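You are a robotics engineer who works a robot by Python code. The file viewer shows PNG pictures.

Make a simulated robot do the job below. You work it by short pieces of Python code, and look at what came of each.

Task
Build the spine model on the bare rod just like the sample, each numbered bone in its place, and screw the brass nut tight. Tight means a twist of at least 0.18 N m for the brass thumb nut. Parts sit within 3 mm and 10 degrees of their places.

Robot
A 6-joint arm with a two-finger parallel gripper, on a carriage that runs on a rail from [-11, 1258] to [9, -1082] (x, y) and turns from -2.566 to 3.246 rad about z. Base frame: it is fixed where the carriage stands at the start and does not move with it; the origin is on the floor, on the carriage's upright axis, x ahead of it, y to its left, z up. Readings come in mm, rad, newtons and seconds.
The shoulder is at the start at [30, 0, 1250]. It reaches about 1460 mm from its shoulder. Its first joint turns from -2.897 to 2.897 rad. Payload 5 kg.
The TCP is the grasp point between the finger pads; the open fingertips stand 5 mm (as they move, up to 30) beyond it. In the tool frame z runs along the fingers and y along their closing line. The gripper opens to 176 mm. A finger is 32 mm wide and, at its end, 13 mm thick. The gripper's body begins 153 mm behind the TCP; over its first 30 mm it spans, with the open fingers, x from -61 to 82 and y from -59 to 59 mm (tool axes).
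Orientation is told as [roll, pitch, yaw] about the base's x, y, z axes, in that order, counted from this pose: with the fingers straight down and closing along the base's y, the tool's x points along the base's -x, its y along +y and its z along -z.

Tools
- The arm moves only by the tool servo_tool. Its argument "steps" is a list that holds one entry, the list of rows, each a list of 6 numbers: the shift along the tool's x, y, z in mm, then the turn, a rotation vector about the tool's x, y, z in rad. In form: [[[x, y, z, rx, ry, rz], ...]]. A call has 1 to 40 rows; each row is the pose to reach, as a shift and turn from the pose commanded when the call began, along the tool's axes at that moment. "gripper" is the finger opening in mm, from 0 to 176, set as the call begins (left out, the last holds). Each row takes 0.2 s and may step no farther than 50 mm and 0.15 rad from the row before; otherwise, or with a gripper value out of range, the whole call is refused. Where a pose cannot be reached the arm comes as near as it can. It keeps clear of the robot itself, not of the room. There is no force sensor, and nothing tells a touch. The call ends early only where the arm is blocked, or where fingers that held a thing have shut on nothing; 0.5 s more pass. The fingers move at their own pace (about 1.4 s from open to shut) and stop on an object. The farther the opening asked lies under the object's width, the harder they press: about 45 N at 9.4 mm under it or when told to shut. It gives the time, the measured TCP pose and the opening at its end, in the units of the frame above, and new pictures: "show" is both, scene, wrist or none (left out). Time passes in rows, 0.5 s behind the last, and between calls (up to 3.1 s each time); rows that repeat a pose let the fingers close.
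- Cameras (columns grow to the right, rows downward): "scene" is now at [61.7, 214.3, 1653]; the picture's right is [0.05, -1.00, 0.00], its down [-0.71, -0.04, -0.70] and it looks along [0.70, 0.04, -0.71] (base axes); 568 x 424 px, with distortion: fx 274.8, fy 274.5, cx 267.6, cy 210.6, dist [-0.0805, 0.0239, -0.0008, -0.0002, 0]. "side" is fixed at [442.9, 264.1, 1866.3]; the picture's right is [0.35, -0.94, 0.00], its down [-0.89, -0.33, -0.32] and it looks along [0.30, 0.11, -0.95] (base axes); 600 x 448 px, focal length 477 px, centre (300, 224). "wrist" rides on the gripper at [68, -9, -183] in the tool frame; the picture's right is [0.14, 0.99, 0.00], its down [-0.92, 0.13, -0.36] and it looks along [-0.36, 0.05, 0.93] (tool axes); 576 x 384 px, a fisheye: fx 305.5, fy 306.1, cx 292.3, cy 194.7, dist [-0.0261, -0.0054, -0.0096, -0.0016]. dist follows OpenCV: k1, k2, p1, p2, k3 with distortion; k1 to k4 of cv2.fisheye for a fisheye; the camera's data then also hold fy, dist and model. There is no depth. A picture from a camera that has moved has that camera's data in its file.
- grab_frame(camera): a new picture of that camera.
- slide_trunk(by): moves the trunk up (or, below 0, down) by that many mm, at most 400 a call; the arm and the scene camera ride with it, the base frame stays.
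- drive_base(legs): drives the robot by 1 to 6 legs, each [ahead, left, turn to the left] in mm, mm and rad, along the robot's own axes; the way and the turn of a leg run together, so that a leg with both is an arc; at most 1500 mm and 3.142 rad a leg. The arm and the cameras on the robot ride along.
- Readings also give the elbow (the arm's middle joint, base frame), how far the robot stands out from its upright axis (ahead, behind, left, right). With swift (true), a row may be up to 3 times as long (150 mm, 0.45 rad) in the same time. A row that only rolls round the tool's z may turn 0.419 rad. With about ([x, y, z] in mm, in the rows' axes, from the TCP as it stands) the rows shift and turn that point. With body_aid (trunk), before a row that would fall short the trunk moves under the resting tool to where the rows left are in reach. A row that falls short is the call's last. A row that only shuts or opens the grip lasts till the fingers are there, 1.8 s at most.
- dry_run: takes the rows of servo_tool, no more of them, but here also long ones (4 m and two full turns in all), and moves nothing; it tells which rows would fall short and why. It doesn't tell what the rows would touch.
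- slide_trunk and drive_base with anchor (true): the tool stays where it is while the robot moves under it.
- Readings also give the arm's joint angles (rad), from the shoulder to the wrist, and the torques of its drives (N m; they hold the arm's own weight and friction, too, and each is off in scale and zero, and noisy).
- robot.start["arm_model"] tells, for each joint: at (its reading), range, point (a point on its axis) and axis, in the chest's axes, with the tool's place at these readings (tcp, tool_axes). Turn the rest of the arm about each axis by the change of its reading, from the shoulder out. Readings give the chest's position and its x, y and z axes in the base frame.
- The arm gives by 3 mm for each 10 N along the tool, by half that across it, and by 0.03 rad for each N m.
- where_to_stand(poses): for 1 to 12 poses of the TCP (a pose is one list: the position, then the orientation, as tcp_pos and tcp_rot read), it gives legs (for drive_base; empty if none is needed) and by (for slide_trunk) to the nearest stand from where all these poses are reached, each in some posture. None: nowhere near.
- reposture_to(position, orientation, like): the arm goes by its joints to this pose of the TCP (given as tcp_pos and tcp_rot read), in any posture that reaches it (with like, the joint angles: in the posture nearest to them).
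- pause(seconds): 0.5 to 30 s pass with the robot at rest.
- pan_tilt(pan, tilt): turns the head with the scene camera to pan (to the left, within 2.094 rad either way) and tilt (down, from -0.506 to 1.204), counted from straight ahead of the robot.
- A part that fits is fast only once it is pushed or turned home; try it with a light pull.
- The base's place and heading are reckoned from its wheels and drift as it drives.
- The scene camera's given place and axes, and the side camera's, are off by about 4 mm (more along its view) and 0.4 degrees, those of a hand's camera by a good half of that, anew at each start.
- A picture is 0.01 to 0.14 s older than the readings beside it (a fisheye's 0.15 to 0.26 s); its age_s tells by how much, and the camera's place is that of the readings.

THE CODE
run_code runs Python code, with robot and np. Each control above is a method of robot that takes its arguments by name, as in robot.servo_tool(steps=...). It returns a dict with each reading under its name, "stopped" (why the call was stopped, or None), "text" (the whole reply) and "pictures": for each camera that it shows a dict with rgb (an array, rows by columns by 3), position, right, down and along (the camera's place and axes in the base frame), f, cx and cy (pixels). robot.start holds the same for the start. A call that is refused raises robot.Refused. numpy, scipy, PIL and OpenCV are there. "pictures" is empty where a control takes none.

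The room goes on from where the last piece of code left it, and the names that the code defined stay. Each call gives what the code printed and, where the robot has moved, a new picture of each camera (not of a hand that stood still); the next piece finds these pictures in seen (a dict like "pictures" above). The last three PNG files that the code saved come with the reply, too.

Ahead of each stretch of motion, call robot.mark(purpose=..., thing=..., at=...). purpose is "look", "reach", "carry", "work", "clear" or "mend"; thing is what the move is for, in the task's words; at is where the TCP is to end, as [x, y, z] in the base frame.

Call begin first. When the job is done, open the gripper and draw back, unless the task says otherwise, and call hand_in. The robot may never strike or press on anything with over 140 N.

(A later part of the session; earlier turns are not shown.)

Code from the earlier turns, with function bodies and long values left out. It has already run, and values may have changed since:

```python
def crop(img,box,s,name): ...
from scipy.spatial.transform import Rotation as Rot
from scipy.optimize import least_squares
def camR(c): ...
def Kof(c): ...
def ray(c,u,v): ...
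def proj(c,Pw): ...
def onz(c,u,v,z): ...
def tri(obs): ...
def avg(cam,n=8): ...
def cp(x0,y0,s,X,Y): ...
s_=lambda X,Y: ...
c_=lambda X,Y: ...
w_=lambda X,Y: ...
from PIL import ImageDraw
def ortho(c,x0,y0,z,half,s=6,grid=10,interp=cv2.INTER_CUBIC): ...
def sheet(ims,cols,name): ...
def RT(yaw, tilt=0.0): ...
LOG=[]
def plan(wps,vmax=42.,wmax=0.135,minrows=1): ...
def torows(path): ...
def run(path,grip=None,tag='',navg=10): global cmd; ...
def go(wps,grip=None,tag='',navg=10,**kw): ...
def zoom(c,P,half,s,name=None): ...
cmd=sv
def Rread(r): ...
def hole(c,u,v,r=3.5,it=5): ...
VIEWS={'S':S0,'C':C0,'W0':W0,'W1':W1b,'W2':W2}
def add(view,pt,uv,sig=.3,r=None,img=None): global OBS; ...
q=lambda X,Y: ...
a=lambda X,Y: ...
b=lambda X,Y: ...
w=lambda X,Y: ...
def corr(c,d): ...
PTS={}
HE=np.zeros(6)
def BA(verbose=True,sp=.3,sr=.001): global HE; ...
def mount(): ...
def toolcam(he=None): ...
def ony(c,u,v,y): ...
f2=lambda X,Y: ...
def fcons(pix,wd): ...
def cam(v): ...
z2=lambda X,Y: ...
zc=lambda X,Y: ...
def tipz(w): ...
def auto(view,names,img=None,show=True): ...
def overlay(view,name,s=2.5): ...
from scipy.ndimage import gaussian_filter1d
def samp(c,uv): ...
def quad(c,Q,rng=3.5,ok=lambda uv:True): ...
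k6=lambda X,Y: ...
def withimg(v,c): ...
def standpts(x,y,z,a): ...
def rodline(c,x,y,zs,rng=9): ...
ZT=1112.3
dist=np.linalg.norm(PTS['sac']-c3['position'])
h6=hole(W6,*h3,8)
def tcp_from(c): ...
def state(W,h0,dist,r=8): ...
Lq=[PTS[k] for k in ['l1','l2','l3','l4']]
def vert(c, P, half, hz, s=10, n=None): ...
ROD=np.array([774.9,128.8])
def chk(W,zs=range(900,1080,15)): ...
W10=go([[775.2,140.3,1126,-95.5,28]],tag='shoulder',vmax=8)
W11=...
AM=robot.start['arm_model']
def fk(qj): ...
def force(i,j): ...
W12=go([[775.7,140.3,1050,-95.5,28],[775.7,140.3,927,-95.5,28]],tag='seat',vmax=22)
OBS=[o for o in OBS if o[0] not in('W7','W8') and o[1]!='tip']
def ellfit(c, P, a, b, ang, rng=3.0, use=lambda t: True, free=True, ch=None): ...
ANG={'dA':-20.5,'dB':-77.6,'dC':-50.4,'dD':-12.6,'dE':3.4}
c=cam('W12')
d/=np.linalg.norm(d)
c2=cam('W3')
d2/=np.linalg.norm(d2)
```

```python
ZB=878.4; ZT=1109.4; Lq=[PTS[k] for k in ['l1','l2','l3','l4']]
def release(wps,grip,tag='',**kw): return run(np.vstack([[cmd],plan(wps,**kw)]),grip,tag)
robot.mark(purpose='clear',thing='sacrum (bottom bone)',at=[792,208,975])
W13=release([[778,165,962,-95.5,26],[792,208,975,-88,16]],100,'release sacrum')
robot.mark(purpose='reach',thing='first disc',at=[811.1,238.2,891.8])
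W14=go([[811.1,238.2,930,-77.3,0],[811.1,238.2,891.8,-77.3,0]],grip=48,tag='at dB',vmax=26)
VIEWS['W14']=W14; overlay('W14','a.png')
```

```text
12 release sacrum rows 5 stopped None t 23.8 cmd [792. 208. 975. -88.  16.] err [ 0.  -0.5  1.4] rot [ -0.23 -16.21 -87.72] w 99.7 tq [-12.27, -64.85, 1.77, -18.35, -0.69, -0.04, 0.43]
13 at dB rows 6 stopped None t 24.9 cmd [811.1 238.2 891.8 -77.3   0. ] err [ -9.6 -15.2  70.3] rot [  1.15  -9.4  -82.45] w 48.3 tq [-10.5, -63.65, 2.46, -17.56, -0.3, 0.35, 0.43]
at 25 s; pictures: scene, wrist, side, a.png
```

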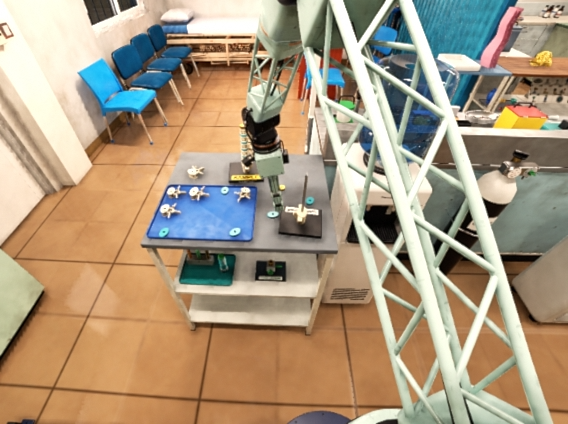

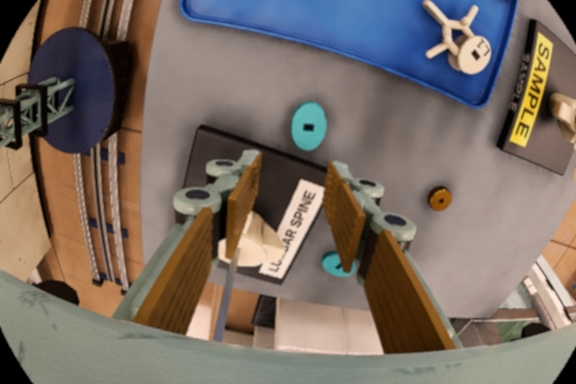

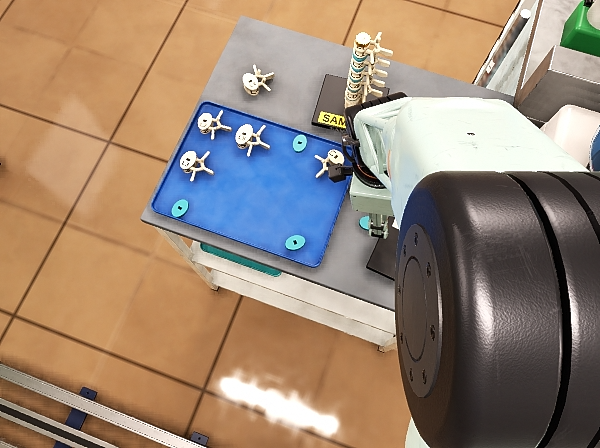

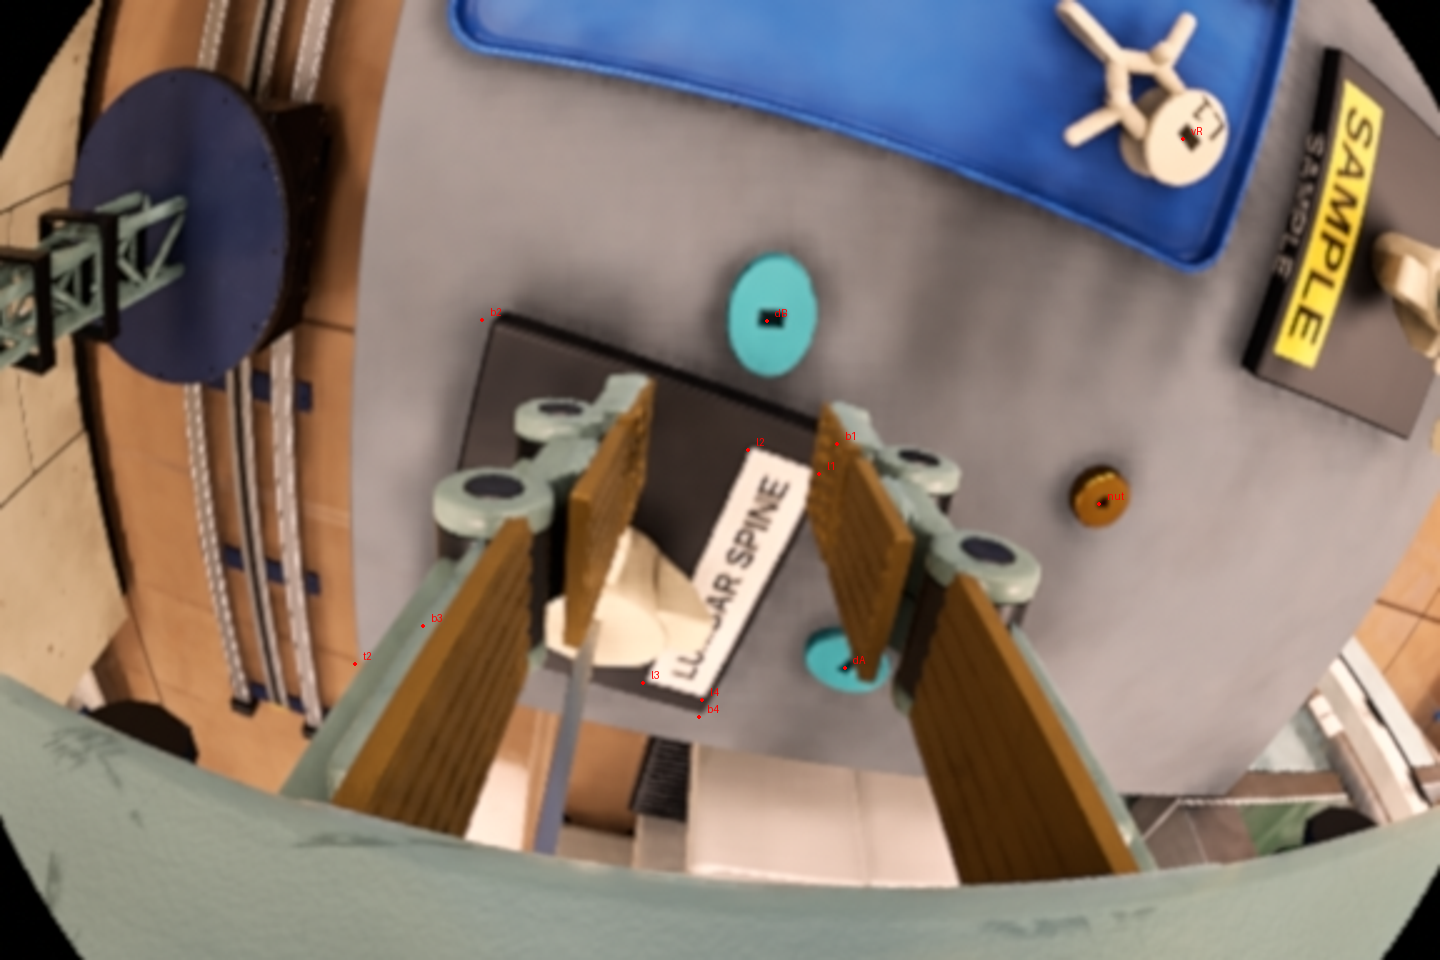

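```python
print(LOG[-1]['r']['text'])
for l in LOG: print(l['tag'],l['r']['joint angles'])
sv=cmd.copy(); cmd=LOG[12]['cmd'].copy(); p13=plan([[811.1,238.2,930,-77.3,0],[811.1,238.2,891.8,-77.3,0]],vmax=26); cmd=sv; print(p13.round(1))
```

```text
time: 24.9
tcp_pos: [801.5, 223.0, 962.1]
tcp_rot: [0.02, -0.164, -1.439]
width: 48.3
joint angles: [-0.349, 0.829, 0.0, 1.726, 2.855, -0.621, -1.119]
joint torques: [-10.5, -63.65, 2.46, -17.56, -0.3, 0.35, 0.43]
elbow: [508.5, 172.6, 1656.3]
out of reach, approached as far as the arm can: row 3 (row 3: joint 4 at its end (1 is at the shoulder); short by 18.0 mm and 0.14 rad)
joints allow a turn about the tool's z of: [4.014, -1.745]
trunk travel left (down, up): [-217.0, 133.0]
robot x, y, heading: [-2.8, 2.3, -0.0]
stands out: [861.0, 247.0, 1489.0, 1313.0]
chest position: [0.9, -0.8, 1250.4]
chest axes: [[1.0, 0.0, 0.0], [0.0, 1.0, -0.0001], [0.0, 0.0001, 1.0]]
head pan, tilt: [0.052, 0.792]
pass rod [-0.176, 0.396, 0.0, 2.115, -0.059, 0.424, 0.141]
hover sacrum [-0.548, 0.712, 0.0, 2.016, -0.215, -0.072, 0.185]
at sacrum [-0.539, 0.871, 0.0, 1.918, -0.326, -0.143, 0.239]
grip sacrum [-0.539, 0.871, 0.0, 1.92, -0.321, -0.147, 0.234]
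carry sacrum [-0.487, 0.546, 0.0, 1.829, 2.487, -0.881, -1.124]
over rod [-0.37, 0.632, 0.0, 1.602, 2.672, -1.187, -0.859]
enter [-0.37, 0.665, 0.0, 1.641, 2.649, -1.122, -0.82]
unload [-0.368, 0.661, 0.0, 1.637, 2.658, -1.124, -0.831]
enter [-0.372, 0.67, 0.0, 1.642, 2.656, -1.115, -0.822]
shoulder [-0.37, 0.696, 0.0, 1.658, 2.646, -1.079, -0.801]
slide [-0.372, 0.745, 0.0, 1.684, 2.62, -1.011, -0.754]
seat [-0.374, 0.92, 0.0, 1.702, 2.546, -0.852, -0.628]
release sacrum [-0.377, 0.831, 0.0, 1.7, 2.745, -0.75, -0.922]
at dB [-0.349, 0.829, 0.0, 1.726, 2.855, -0.621, -1.119]
[[795.3 213.2 971.3 -86.1  13.2]
 [801.9 223.7 961.9 -82.4   7.7]
 [808.5 234.1 947.  -78.7   2.2]
 [811.1 238.2 925.5 -77.3   0. ]
 [811.1 238.2 903.  -77.3   0. ]
 [811.1 238.2 891.8 -77.3   0. ]]
at 25 s; pictures: none, as the robot has not moved
```

```python
CH=np.array([0,0,1250.2])
def ik(P,R,q0):
    idx=[0,1,3,4,5,6]
    def f(x):
        qq=np.zeros(7); qq[idx]=x; _,_,t,T,_=fk(qq); return np.r_[t+CH-P,300*Rot.from_matrix(T@R.T).as_rotvec()]
    qq=np.zeros(7); qq[idx]=least_squares(f,np.array(q0)[idx]).x; return qq
qa=np.array(LOG[-1]['r']['joint angles'])
hand=np.array([[x,y,z] for x in(-18,18) for y in(-38,38) for z in (30,-20)]+[[x,y,-60] for x in(-22,22) for y in(-60,60)]+[[x,y,z] for x in np.linspace(-65,85,7) for y in np.linspace(-62,62,7) for z in(-153,-190,-230,-280)]+[[125,y,z] for y in(-30,20) for z in(-170,-230)])
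for P,yw in (([710.7,375.7,965],-50.2),([811.1,238.2,965],-77.3)):
    qb=ik(np.array(P),RT(yw),[-.4,.8,0,1.8,0,.55,1.4]); print(qb.round(3))
    for s in np.linspace(0,1,9):
        _,_,t,T,_=fk(qa+(qb-qa)*s); Hh=t+CH+hand@T.T; lo=Hh[Hh[:,2]<1125]
        print(round(s,2),(t+CH).round(0),'rod',np.hypot(*(lo[:,:2]-ROD).T).min().round(),'sample',np.hypot(*(lo[:,:2]-[1075,355]).T).min().round(),'minz',Hh[:,2].min().round())
```

```text
[-0.504  0.79   0.     1.801 -0.     0.55   1.38 ]
0.0 [803. 223. 961.] rod 51.0 sample 229.0 minz 927.0
0.12 [870. 226. 976.] rod 52.0 sample 188.0 minz 934.0
0.25 [919. 266. 996.] rod 83.0 sample 130.0 minz 950.0
0.38 [ 938.  327. 1010.] rod 123.0 sample 92.0 minz 963.0
0.5 [ 921.  392. 1014.] rod 159.0 sample 110.0 minz 968.0
0.62 [ 874.  439. 1005.] rod 185.0 sample 178.0 minz 960.0
0.75 [811. 454. 989.] rod 195.0 sample 239.0 minz 945.0
0.88 [750. 431. 972.] rod 190.0 sample 266.0 minz 934.0
1.0 [711. 376. 965.] rod 172.0 sample 275.0 minz 935.0
[-0.296  0.828  0.     1.7    0.     0.614  1.645]
0.0 [803. 223. 961.] rod 51.0 sample 229.0 minz 927.0
0.12 [884. 209. 976.] rod 39.0 sample 183.0 minz 934.0
0.25 [947. 229. 998.] rod 68.0 sample 135.0 minz 951.0
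0.38 [ 980.  270. 1014.] rod 102.0 sample 78.0 minz 967.0
0.5 [ 979.  316. 1019.] rod 123.0 sample 54.0 minz 972.0
0.62 [ 948.  346. 1010.] rod 125.0 sample 77.0 minz 963.0
0.75 [899. 346. 992.] rod 108.0 sample 128.0 minz 947.0
0.88 [848. 309. 973.] rod 75.0 sample 182.0 minz 935.0
1.0 [811. 238. 965.] rod 34.0 sample 221.0 minz 935.0
at 25 s; pictures: none, as the robot has not moved
```

```python
robot.mark(purpose='mend',thing='first disc',at=[710.7,375.7,960])
r=robot.reposture_to(position=[710.7,375.7,960.],orientation=[0,0,float(np.radians(-50.2))],like=[-0.504,0.79,0,1.801,0,0.55,1.38])
print(r['text'])
cmd=np.array([710.7,375.7,960,-50.2,0.]); W15=avg('wrist'); LOG.append(dict(tag='repost',cmd=cmd.copy(),r=r,W=W15))
VIEWS['W15']=W15; overlay('W15','a.png')
print(tcp_from(corr(W15,HE)))
```

```text
time: 31.5
tcp_pos: [711.0, 375.0, 959.2]
tcp_rot: [0.004, 0.002, -0.874]
width: 48.1
joint angles: [-0.503, 0.796, 0.0, 1.805, 0.005, 0.539, 1.374]
joint torques: [-12.07, -61.54, 2.71, -18.74, -0.14, 0.61, 0.25]
elbow: [466.4, 238.7, 1672.0]
trunk travel left (down, up): [-217.0, 133.0]
robot x, y, heading: [-2.8, 2.3, -0.0]
stands out: [782.0, 247.0, 1489.0, 1313.0]
chest position: [1.0, -0.8, 1250.4]
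chest axes: [[1.0, 0.0001, -0.0001], [-0.0001, 1.0, -0.0001], [0.0001, 0.0001, 1.0]]
head pan, tilt: [0.052, 0.792]
(array([710.17639666, 374.72766535, 960.236217  ]), array([ -0.00615963,   0.13861327, -50.11199669]))
at 31 s; pictures: scene, wrist, side, a.png
```

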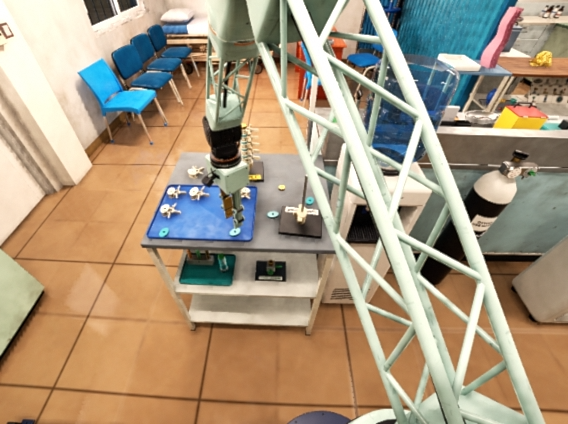

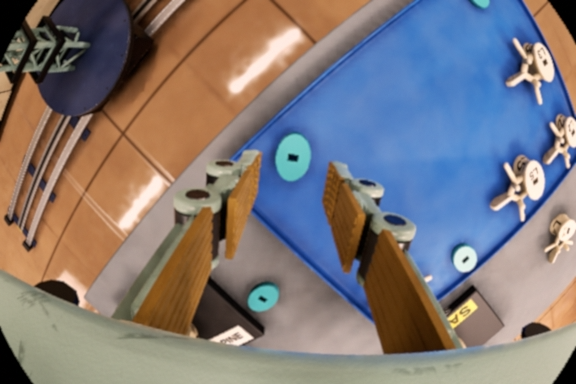

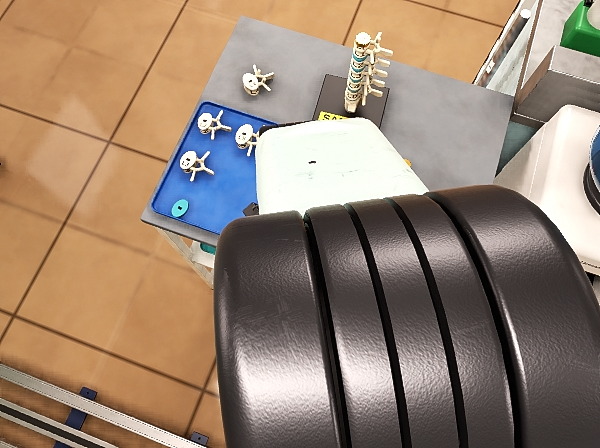

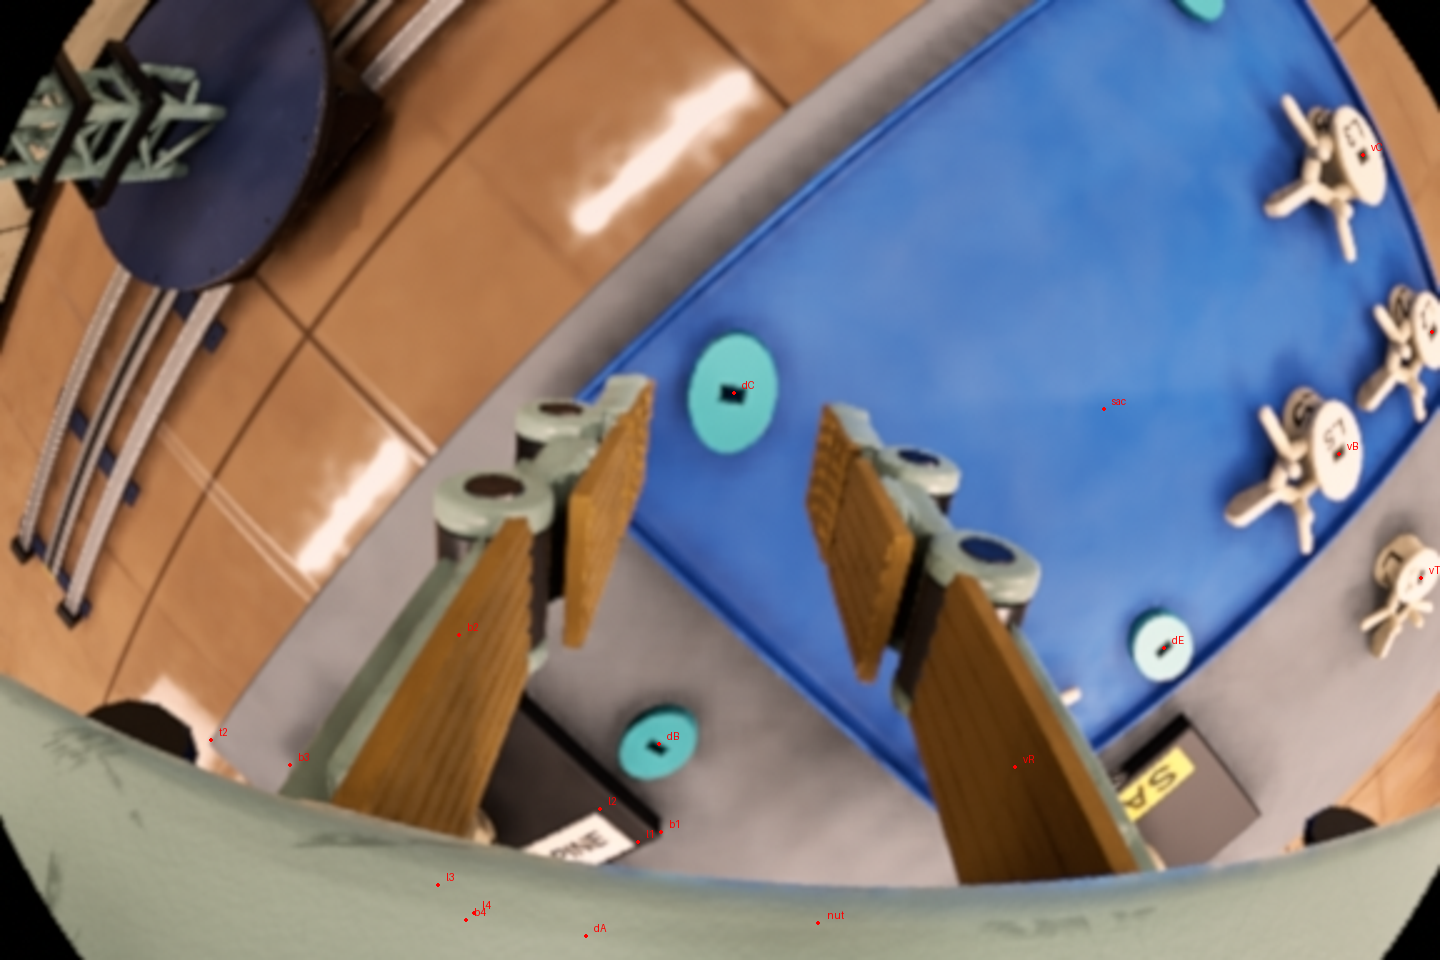

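```python
auto('W15',['dC','dB','dE']); 
for k in ('vB','vC'): add('W15',k,proj(cam('W15'),PTS[k])[0],.35,r=3.2)
add('W15','vT',proj(cam('W15'),PTS['vT'])[0],.5,r=2.2)
auto('W14',['dB','nut']); add('W14','vR',q(1189,136),.3,r=6)
BA(False,sp=.6,sr=.002); print({k:PTS[k].round(1).tolist() for k in PTS if k[0] in 'dvn' or k=='l1'})
def foot(c,P,G,yaw,wd,half=55,s=6,z=None):
    im=ortho(c,P[0],P[1],P[2] if z is None else z,half,s=s); d=ImageDraw.Draw(im); R=RT(yaw)
    for sg in (-1,1):
        Q=[np.array([G[0],G[1],0])+R@[a,sg*b,0] for a,b in [(-16,wd/2),(16,wd/2),(16,wd/2+13),(-16,wd/2+13),(-16,wd/2)]]
        d.line([((P[1]+half-p[1])*s,(P[0]+half-p[0])*s) for p in Q],fill=(255,255,0))
    return im
print(ellfit(cam('W15'),PTS['dC'],22,15.5,-50))
G=PTS['dC'][:2]+7*np.array([.64,-.768])
sheet([foot(cam('W15'),PTS['dC'],G,-50.2,39),foot(cam('S'),PTS['dC'],G,-50.2,39),foot(cam('W14'),PTS['dC'],G,-50.2,39),foot(cam('W2'),PTS['dC'],G,-50.2,39)],2,'a.png')
crop(W15['rgb'],(200,120,390,235),7,'b.png')
```

```text
moved W15 dC -0.69 0.81
moved W15 dB -1.09 1.48
moved W14 dB 1.7 -0.93
moved W14 nut 1.79 -0.43
HE [-0.6677  1.7661 -0.6514  0.0059  0.0013 -0.0015] sd [0.332  0.4589 0.8589 0.0013 0.0013 0.0013] cost 45.9 183
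{'dA': [896.2, 87.0, 869.7], 'dB': [811.2, 238.2, 869.7], 'dC': [710.9, 375.8, 874.5], 'dD': [696.1, 643.8, 874.5], 'dE': [940.3, 450.4, 874.5], 'nut': [974.2, 204.8, 871.1], 'vR': [929.3, 358.3, 888.0], 'vT': [1049.3, 617.1, 887.2], 'vA': [911.2, 675.8, 887.5], 'vB': [909.4, 575.2, 891.7], 'vC': [805.1, 669.5, 890.3], 'l1': [846.6, 187.9, 878.4]}
[711.17 375.81  22.24  15.81 -51.3    0.1 ]
at 31 s; pictures: a.png, b.png
```

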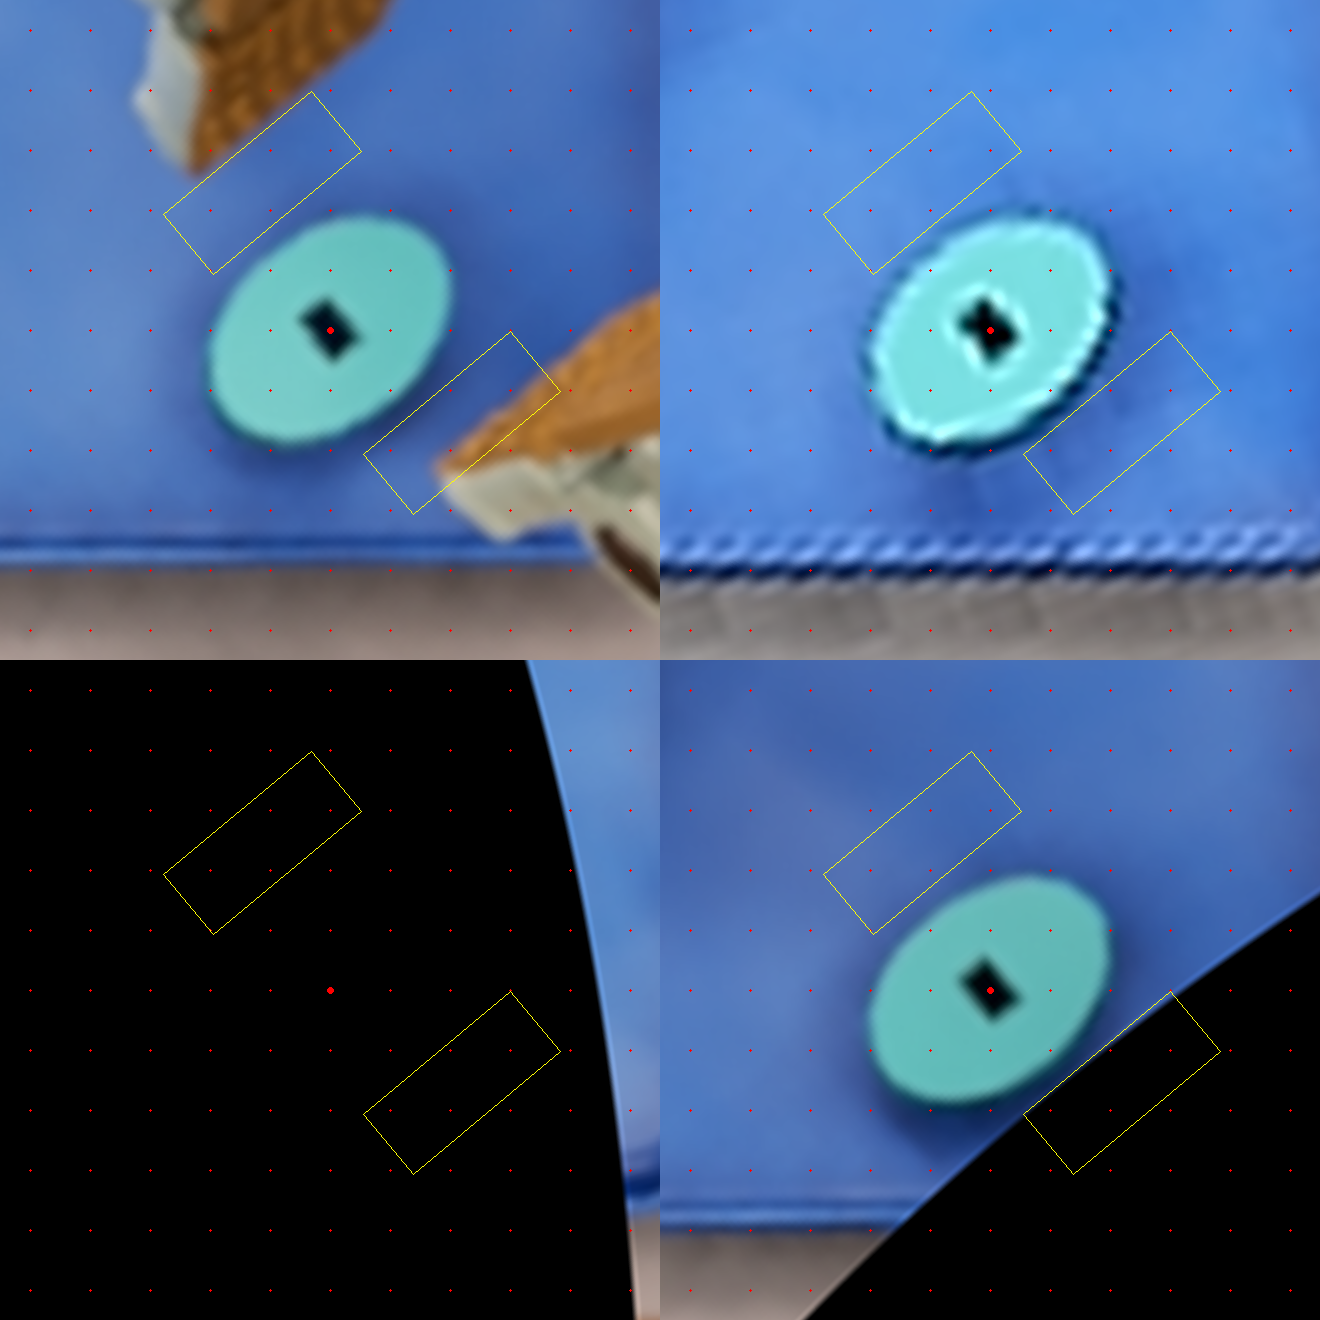

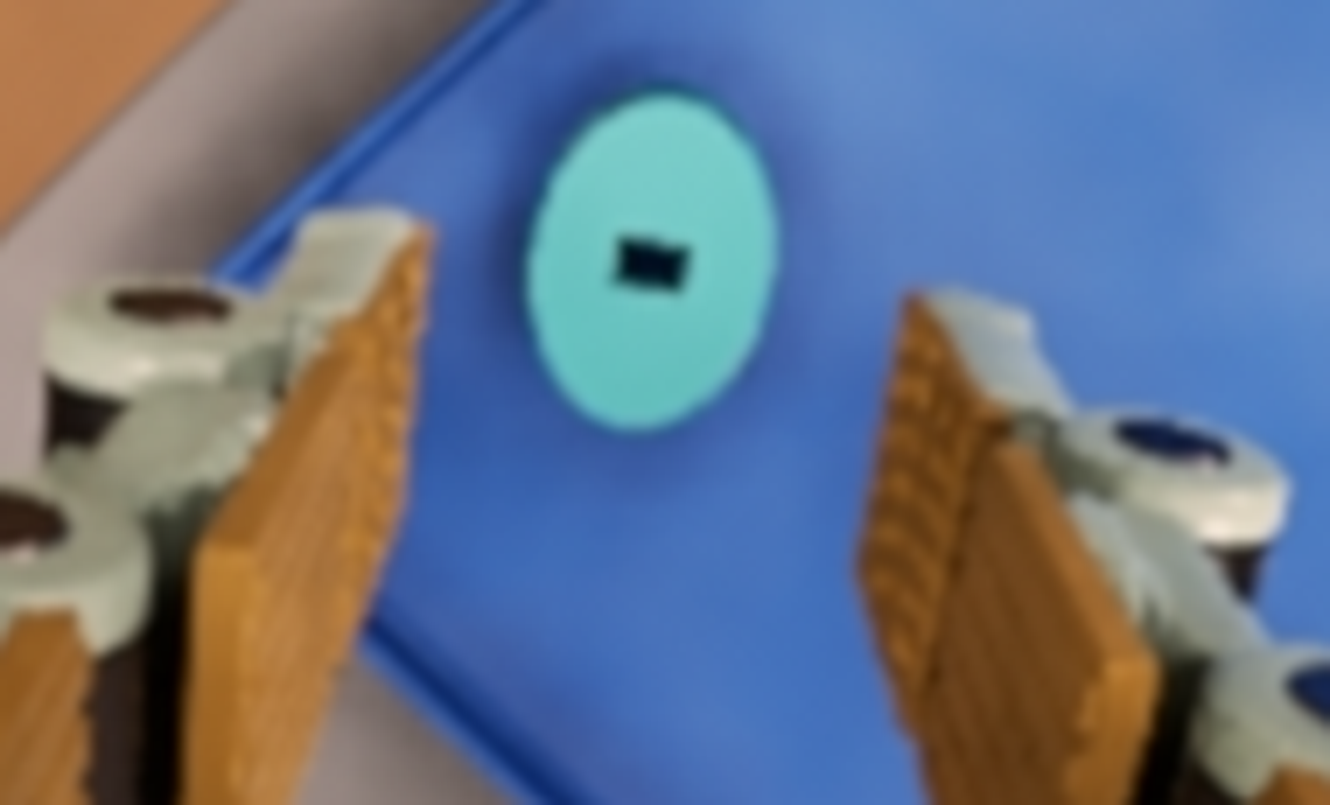

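```python
print(tcp_from(cam('W15')))
def run(path,grip=None,tag='',navg=10):
    global cmd
    kw={} if grip is None else {'gripper':float(grip)}
    rows=torows(path)
    if len(path)>1:
        t=robot.dry_run(steps=[rows])['text']
        if 'every row is in reach' not in t: raise RuntimeError(t)
    r=robot.servo_tool(steps=[rows],**kw)
    cmd=np.array(path[-1],float)
    W=avg('wrist',navg) if navg else None
    LOG.append(dict(tag=tag,cmd=cmd.copy(),r=r,W=W))
    print(len(LOG)-1,tag,'rows',len(path),'t',r['time'],'cmd',cmd.round(1),'err',(np.array(r['tcp_pos'])-cmd[:3]).round(1),'rot',np.degrees(r['tcp_rot']).round(2),'w',r['width'],'tq',r['joint torques'])
    if r['stopped'] or 'out of reach' in r['text']: print(r['text']); raise RuntimeError('stopped')
    return W
robot.mark(purpose='reach',thing='first disc',at=[715.6,370.6,896.7])
W16=go([[715.6,370.6,925,-50.7,0],[715.6,370.6,896.7,-50.7,0]],grip=39,tag='at dC',vmax=20)
VIEWS['W16']=W16; overlay('W16','a.png'); print(force(-1,-2))
```

```text
(array([710.45502612, 375.53761678, 959.49409555]), array([  0.08320989,   0.24896362, -50.13465898]))
15 at dC rows 5 t 32.8 cmd [715.6 370.6 896.7 -50.7   0. ] err [ 0.1 -1.6  0.1] rot [  0.     0.06 -50.59] w 39.0 tq [-12.58, -65.39, 1.69, -15.72, -0.13, 0.58, 0.35]
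[ 0.6 -0.  -1. ]
at 33 s; pictures: scene, wrist, side, a.png
```

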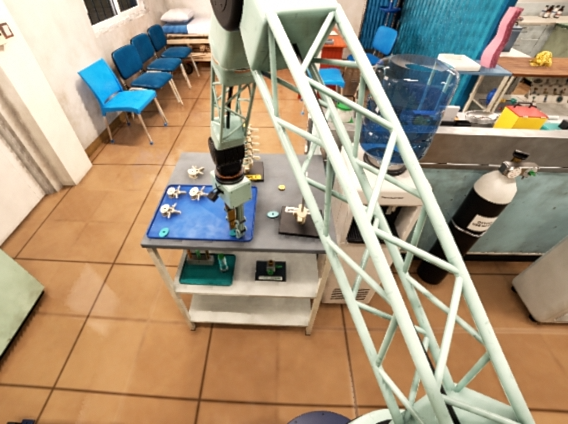

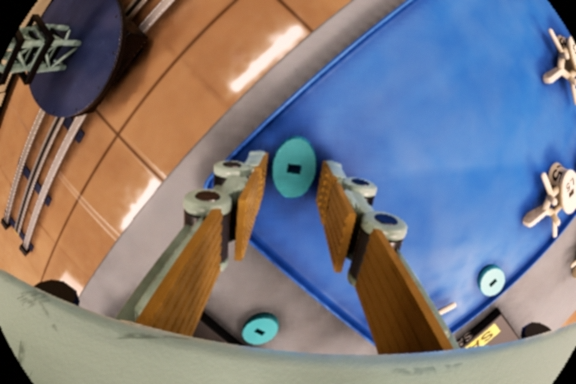

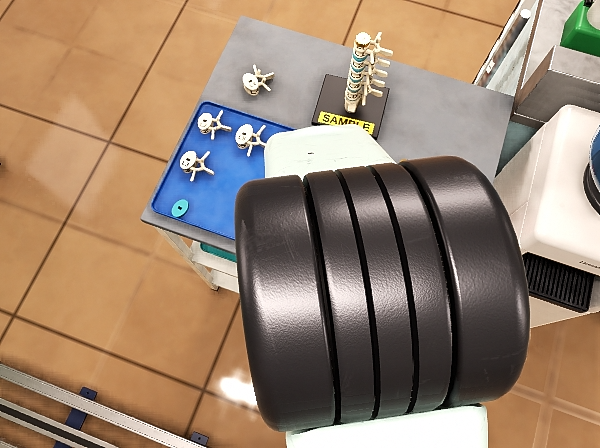

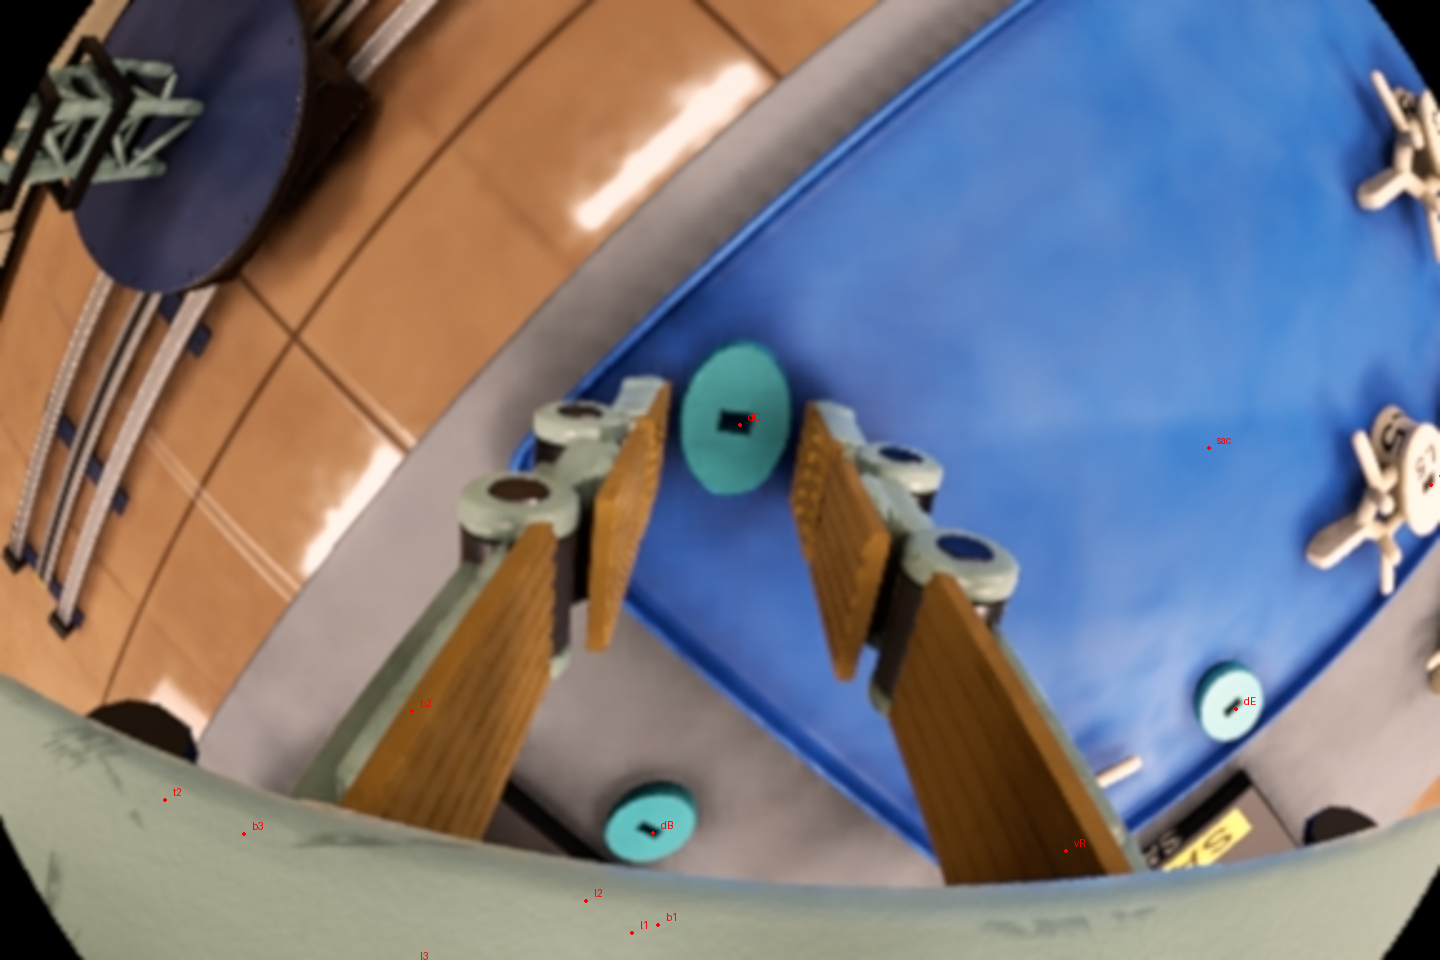

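```python
W17=run([cmd],grip=23,tag='grip dC')
hd=hole(W17,*q(735,422),9); print(hole(W16,*q(735,422),9),hd)
assert 27<LOG[-1]['r']['width']<34
robot.mark(purpose='carry',thing='first disc',at=[782,128.2,961])
W18=go([[716,369,950,-50,0],[765,255,1125,-22,0],[797,153,1160,-5.5,0]],tag='near rod')
VIEWS['W18']=W18; overlay('W18','a.png'); print(hole(W18,*hd,9))
crop(W18['rgb'],(220,80,360,210),9,'b.png')
```

```text
16 grip dC rows 1 t 33.6 cmd [715.6 370.6 896.7 -50.7   0. ] err [ 0.  -1.6  0.5] rot [  0.11   0.06 -50.59] w 31.1 tq [-11.44, -64.14, 1.6, -15.13, 0.02, 0.65, 0.31]
(np.float64(293.90229476081066), np.float64(168.54673680943048)) (np.float64(293.880145019252), np.float64(168.67357161814715))
17 near rod rows 12 t 36.5 cmd [ 797.   153.  1160.    -5.5    0. ] err [ 1.  -1.   1.4] rot [-0.06 -0.06 -5.21] w 31.1 tq [-10.59, -56.01, 2.46, -21.52, -0.13, 0.64, 0.32]
(np.float64(293.7759036165226), np.float64(171.15842550659335))
at 36 s; pictures: scene, wrist, side, a.png, b.png
```

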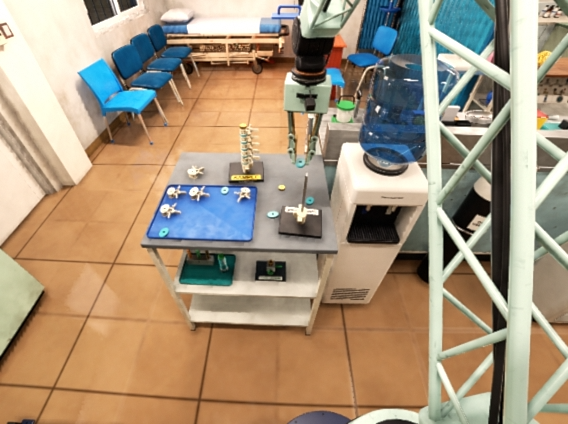

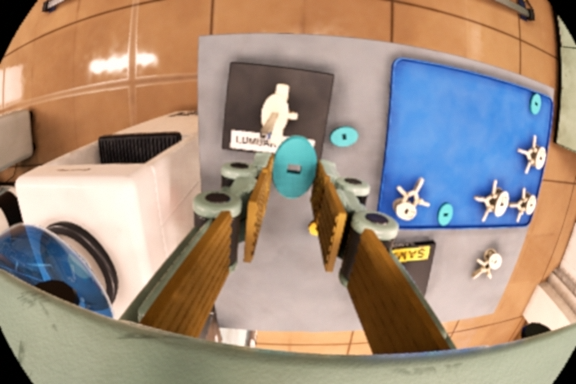

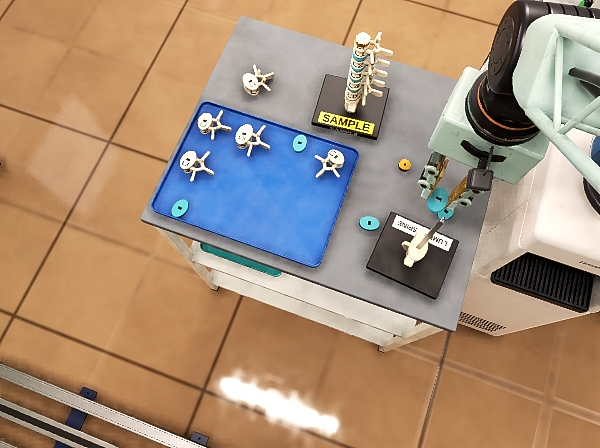

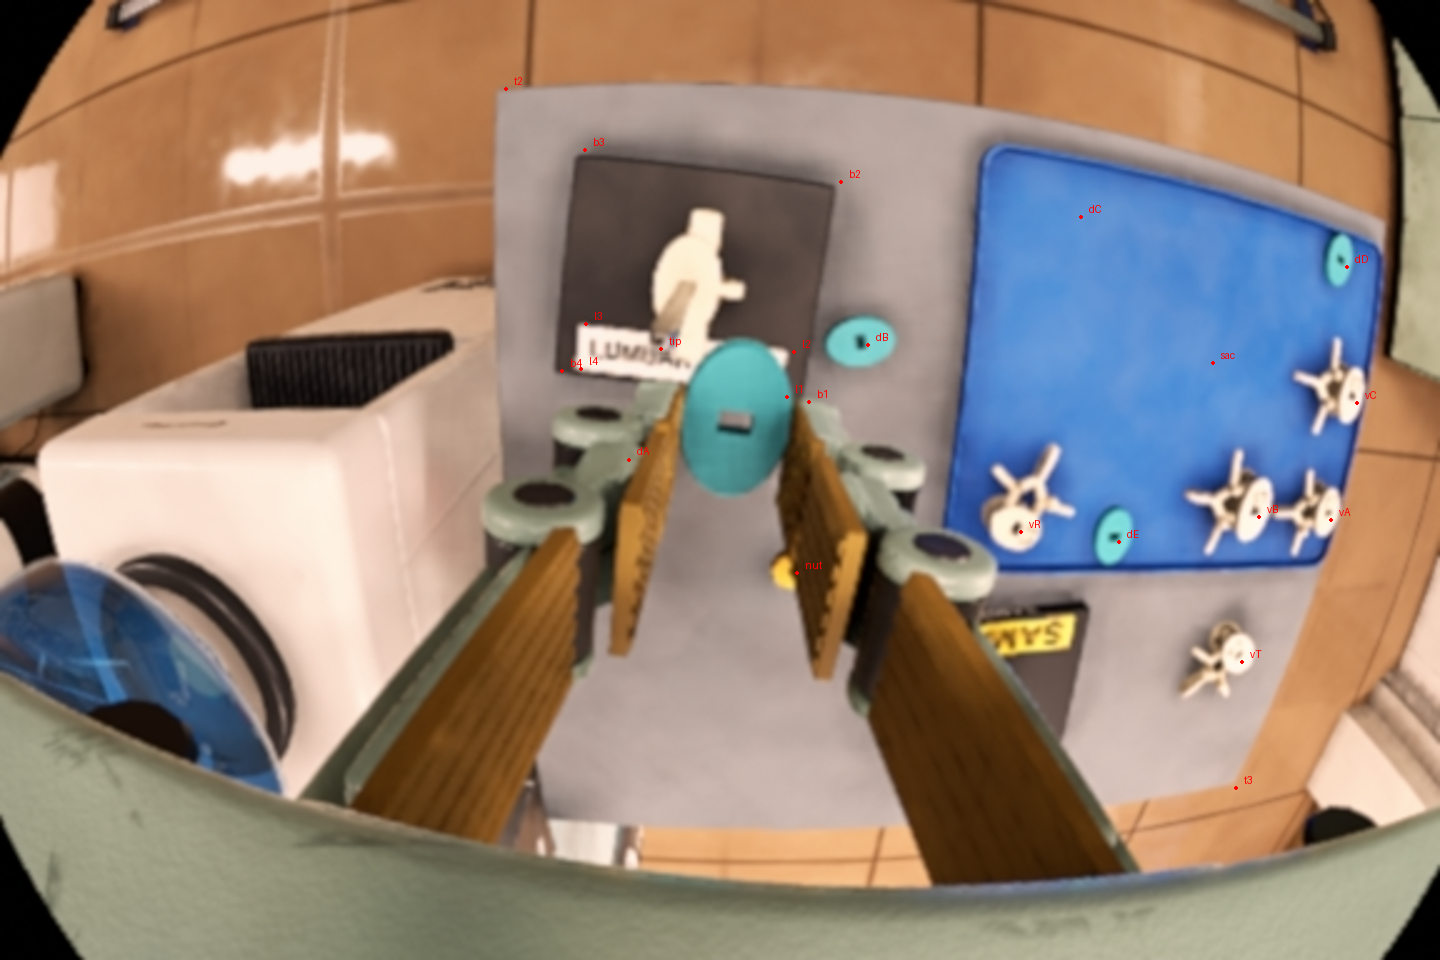

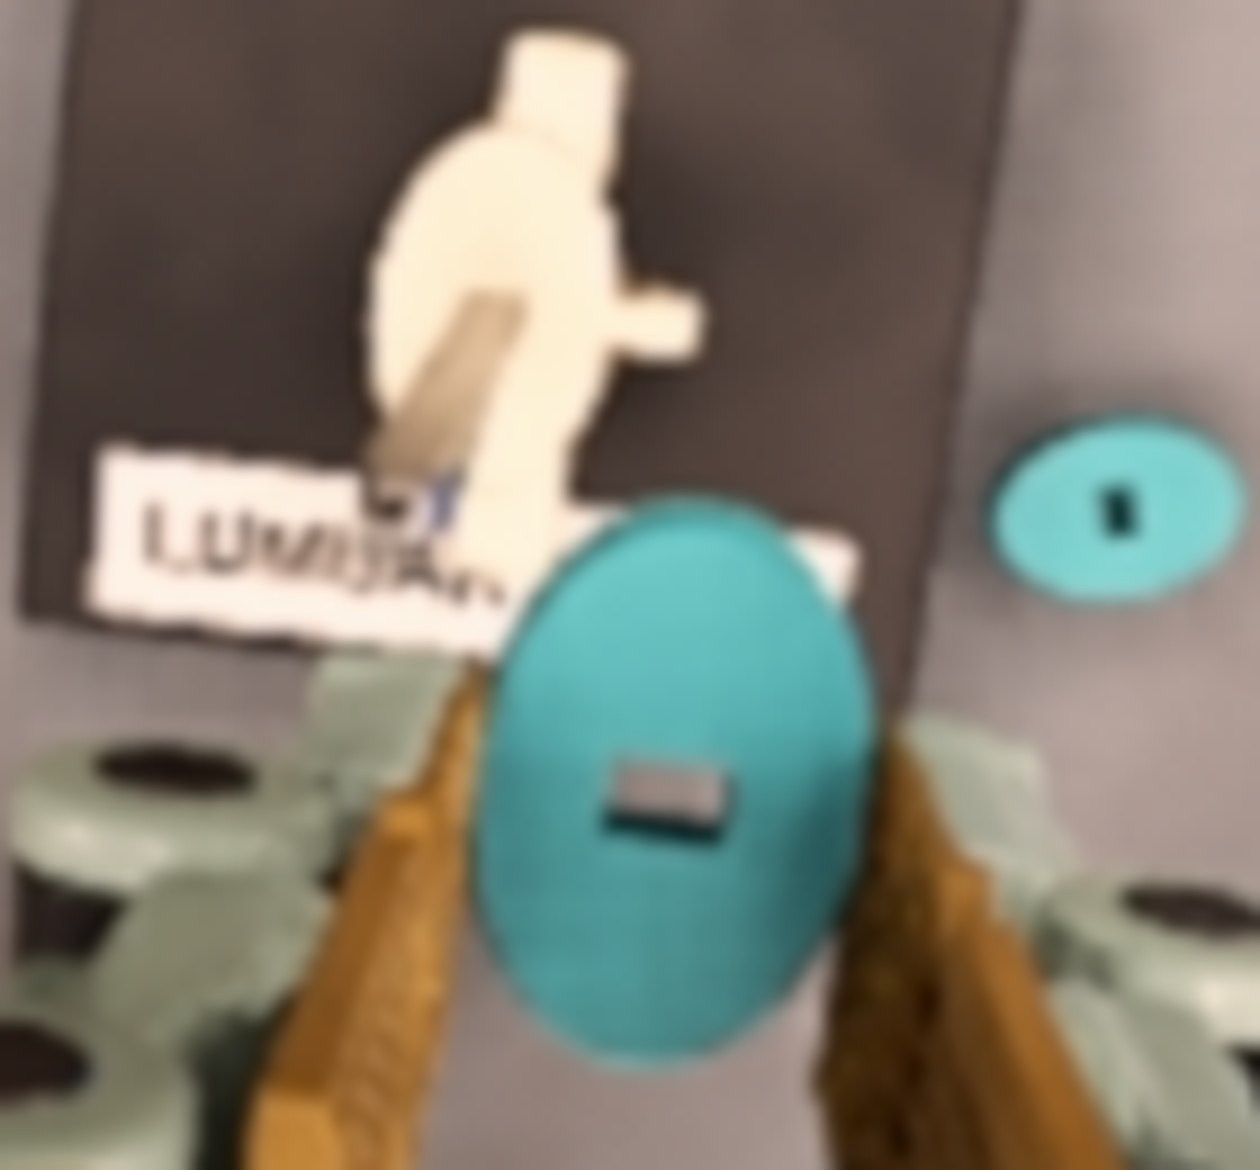

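```python
S18=avg('side');C18=avg('scene')
def pnp(W,obs,sp=5,sr=.004):
    X=np.array([o[0] for o in obs]); uv=np.array([o[1] for o in obs])
    f=lambda d:np.r_[(proj(corr(W,HE+d),X)-uv).ravel()/.3,d/np.r_[[sp]*3,[sr]*3]]
    s=least_squares(f,np.zeros(6),loss='soft_l1',f_scale=2,x_scale='jac'); c=corr(W,HE+s.x)
    print('pnp',s.x.round(4),'res',np.abs(proj(c,X)-uv).max(1).round(1)); return c
ob=[(PTS[k],hole(W18,*q(X,Y),r)) for k,X,Y,r in [('dB',861,342,4.5),('dD',1341,259,3),('dE',1114,537,3.5),('vR',1015,527,3.5),('vB',1254,511,2.5),('vC',1352,396,2.5)]]
ob+=[(PTS['l3'],cp(220,80,9,100,444)),(PTS['l4'],cp(220,80,9,86,610)),(PTS['l2'],cp(220,80,9,861,540))]
c18=pnp(W18,ob); print(tcp_from(c18))
auto('W16',['dC','dB','dE']); c16=pnp(W16,[(PTS[o[1]],o[2:4]) for o in OBS if o[0]=='W16'],sp=2); print(tcp_from(c16))
ht=onz(toolcam(),*hd,22.2); print('slot in tool',ht.round(2))
tcw=toolcam(); tcw['rgb']=W18['rgb']; print(ellfit(tcw,ht,22.3,15.6,0,use=lambda t:not(70<t<110 or 250<t<290)))
Hn=cmd[:3]+RT(cmd[3])@ht; print('slot by cmd',Hn.round(2))
cs=withimg('S',S18); cc=withimg('C',C18)
us=hole(cs,*proj(cs,Hn)[0],4); uc=hole(cc,*proj(cc,Hn)[0],2.6)
print('side',onz(cs,*us,Hn[2]).round(2),'scene',onz(cc,*uc,Hn[2]).round(2),tri([(cs,*us),(cc,*uc)]),S18['age_s'],C18['age_s'],W18['age_s'])
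for c in (cs,cc): n,o=rodline(c,*ROD,range(1000,1085,12)); print(n.round(2),o.T.round(1))
sheet([ortho(c18,*ROD,ZT-2,20,s=12,grid=5),ortho(c18,*ROD,927.5,20,s=12,grid=5),ortho(cs,*ROD,ZT-2,20,s=12,grid=5),ortho(cs,*Hn,30,s=8,grid=5),ortho(cc,*Hn,30,s=8,grid=5),ortho(cs,*ROD,927.5,20,s=12,grid=5)],3,'a.png')
```

```text
pnp [ 0.8236 -0.0459  0.8053 -0.0017  0.0059  0.0093] res [0.2 0.  0.2 0.1 0.2 0.1 0.3 0.2 0.8]
(array([ 797.85255623,  153.29976518, 1161.16020586]), array([ 0.255648  ,  0.01607813, -5.63472449]))
moved W16 dC -1.46 -0.99
moved W16 dB -1.53 -1.39
moved W16 dE -1.53 -0.87
pnp [ 0.5978  0.442  -0.8357 -0.0018  0.0024 -0.0011] res [0.1 0.2 0.1]
(array([715.19865425, 370.48607639, 897.99663555]), array([ -0.10411812,   0.10497573, -50.48007904]))
slot in tool [ 7.02  0.13 22.2 ]
[ 7.3   0.52 22.18 15.52  2.26  0.22]
slot by cmd [ 790.02  153.8  1137.8 ]
side [ 791.33  151.39 1137.8 ] scene [ 792.45  151.81 1137.8 ] (array([ 790.69446544,  151.77757121, 1139.07891124]), [array([-0.11, -0.03]), array([ 0.06, -0.01])]) 0.122 0.114 0.244
[0.37 0.93] [[1000.  1012.  1024.  1036.  1048.  1060.  1072.  1084. ]
 [  -0.8   -1.6   -0.5   -0.3   -1.2   -0.9   -1.    -1.1]
 [  12.7   10.9    8.7    8.5    9.1    8.5    8.7    8.3]]
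[0.12 0.99] [[1000.  1012.  1024.  1036.  1048.  1060.  1072.  1084. ]
 [  -0.5   -0.9   -0.6   -0.8   -1.2   -0.6   -1.1   -1. ]
 [   8.1    9.1    9.4    8.8    8.8    8.8    8.2    8.4]]
at 36 s; pictures: a.png
```

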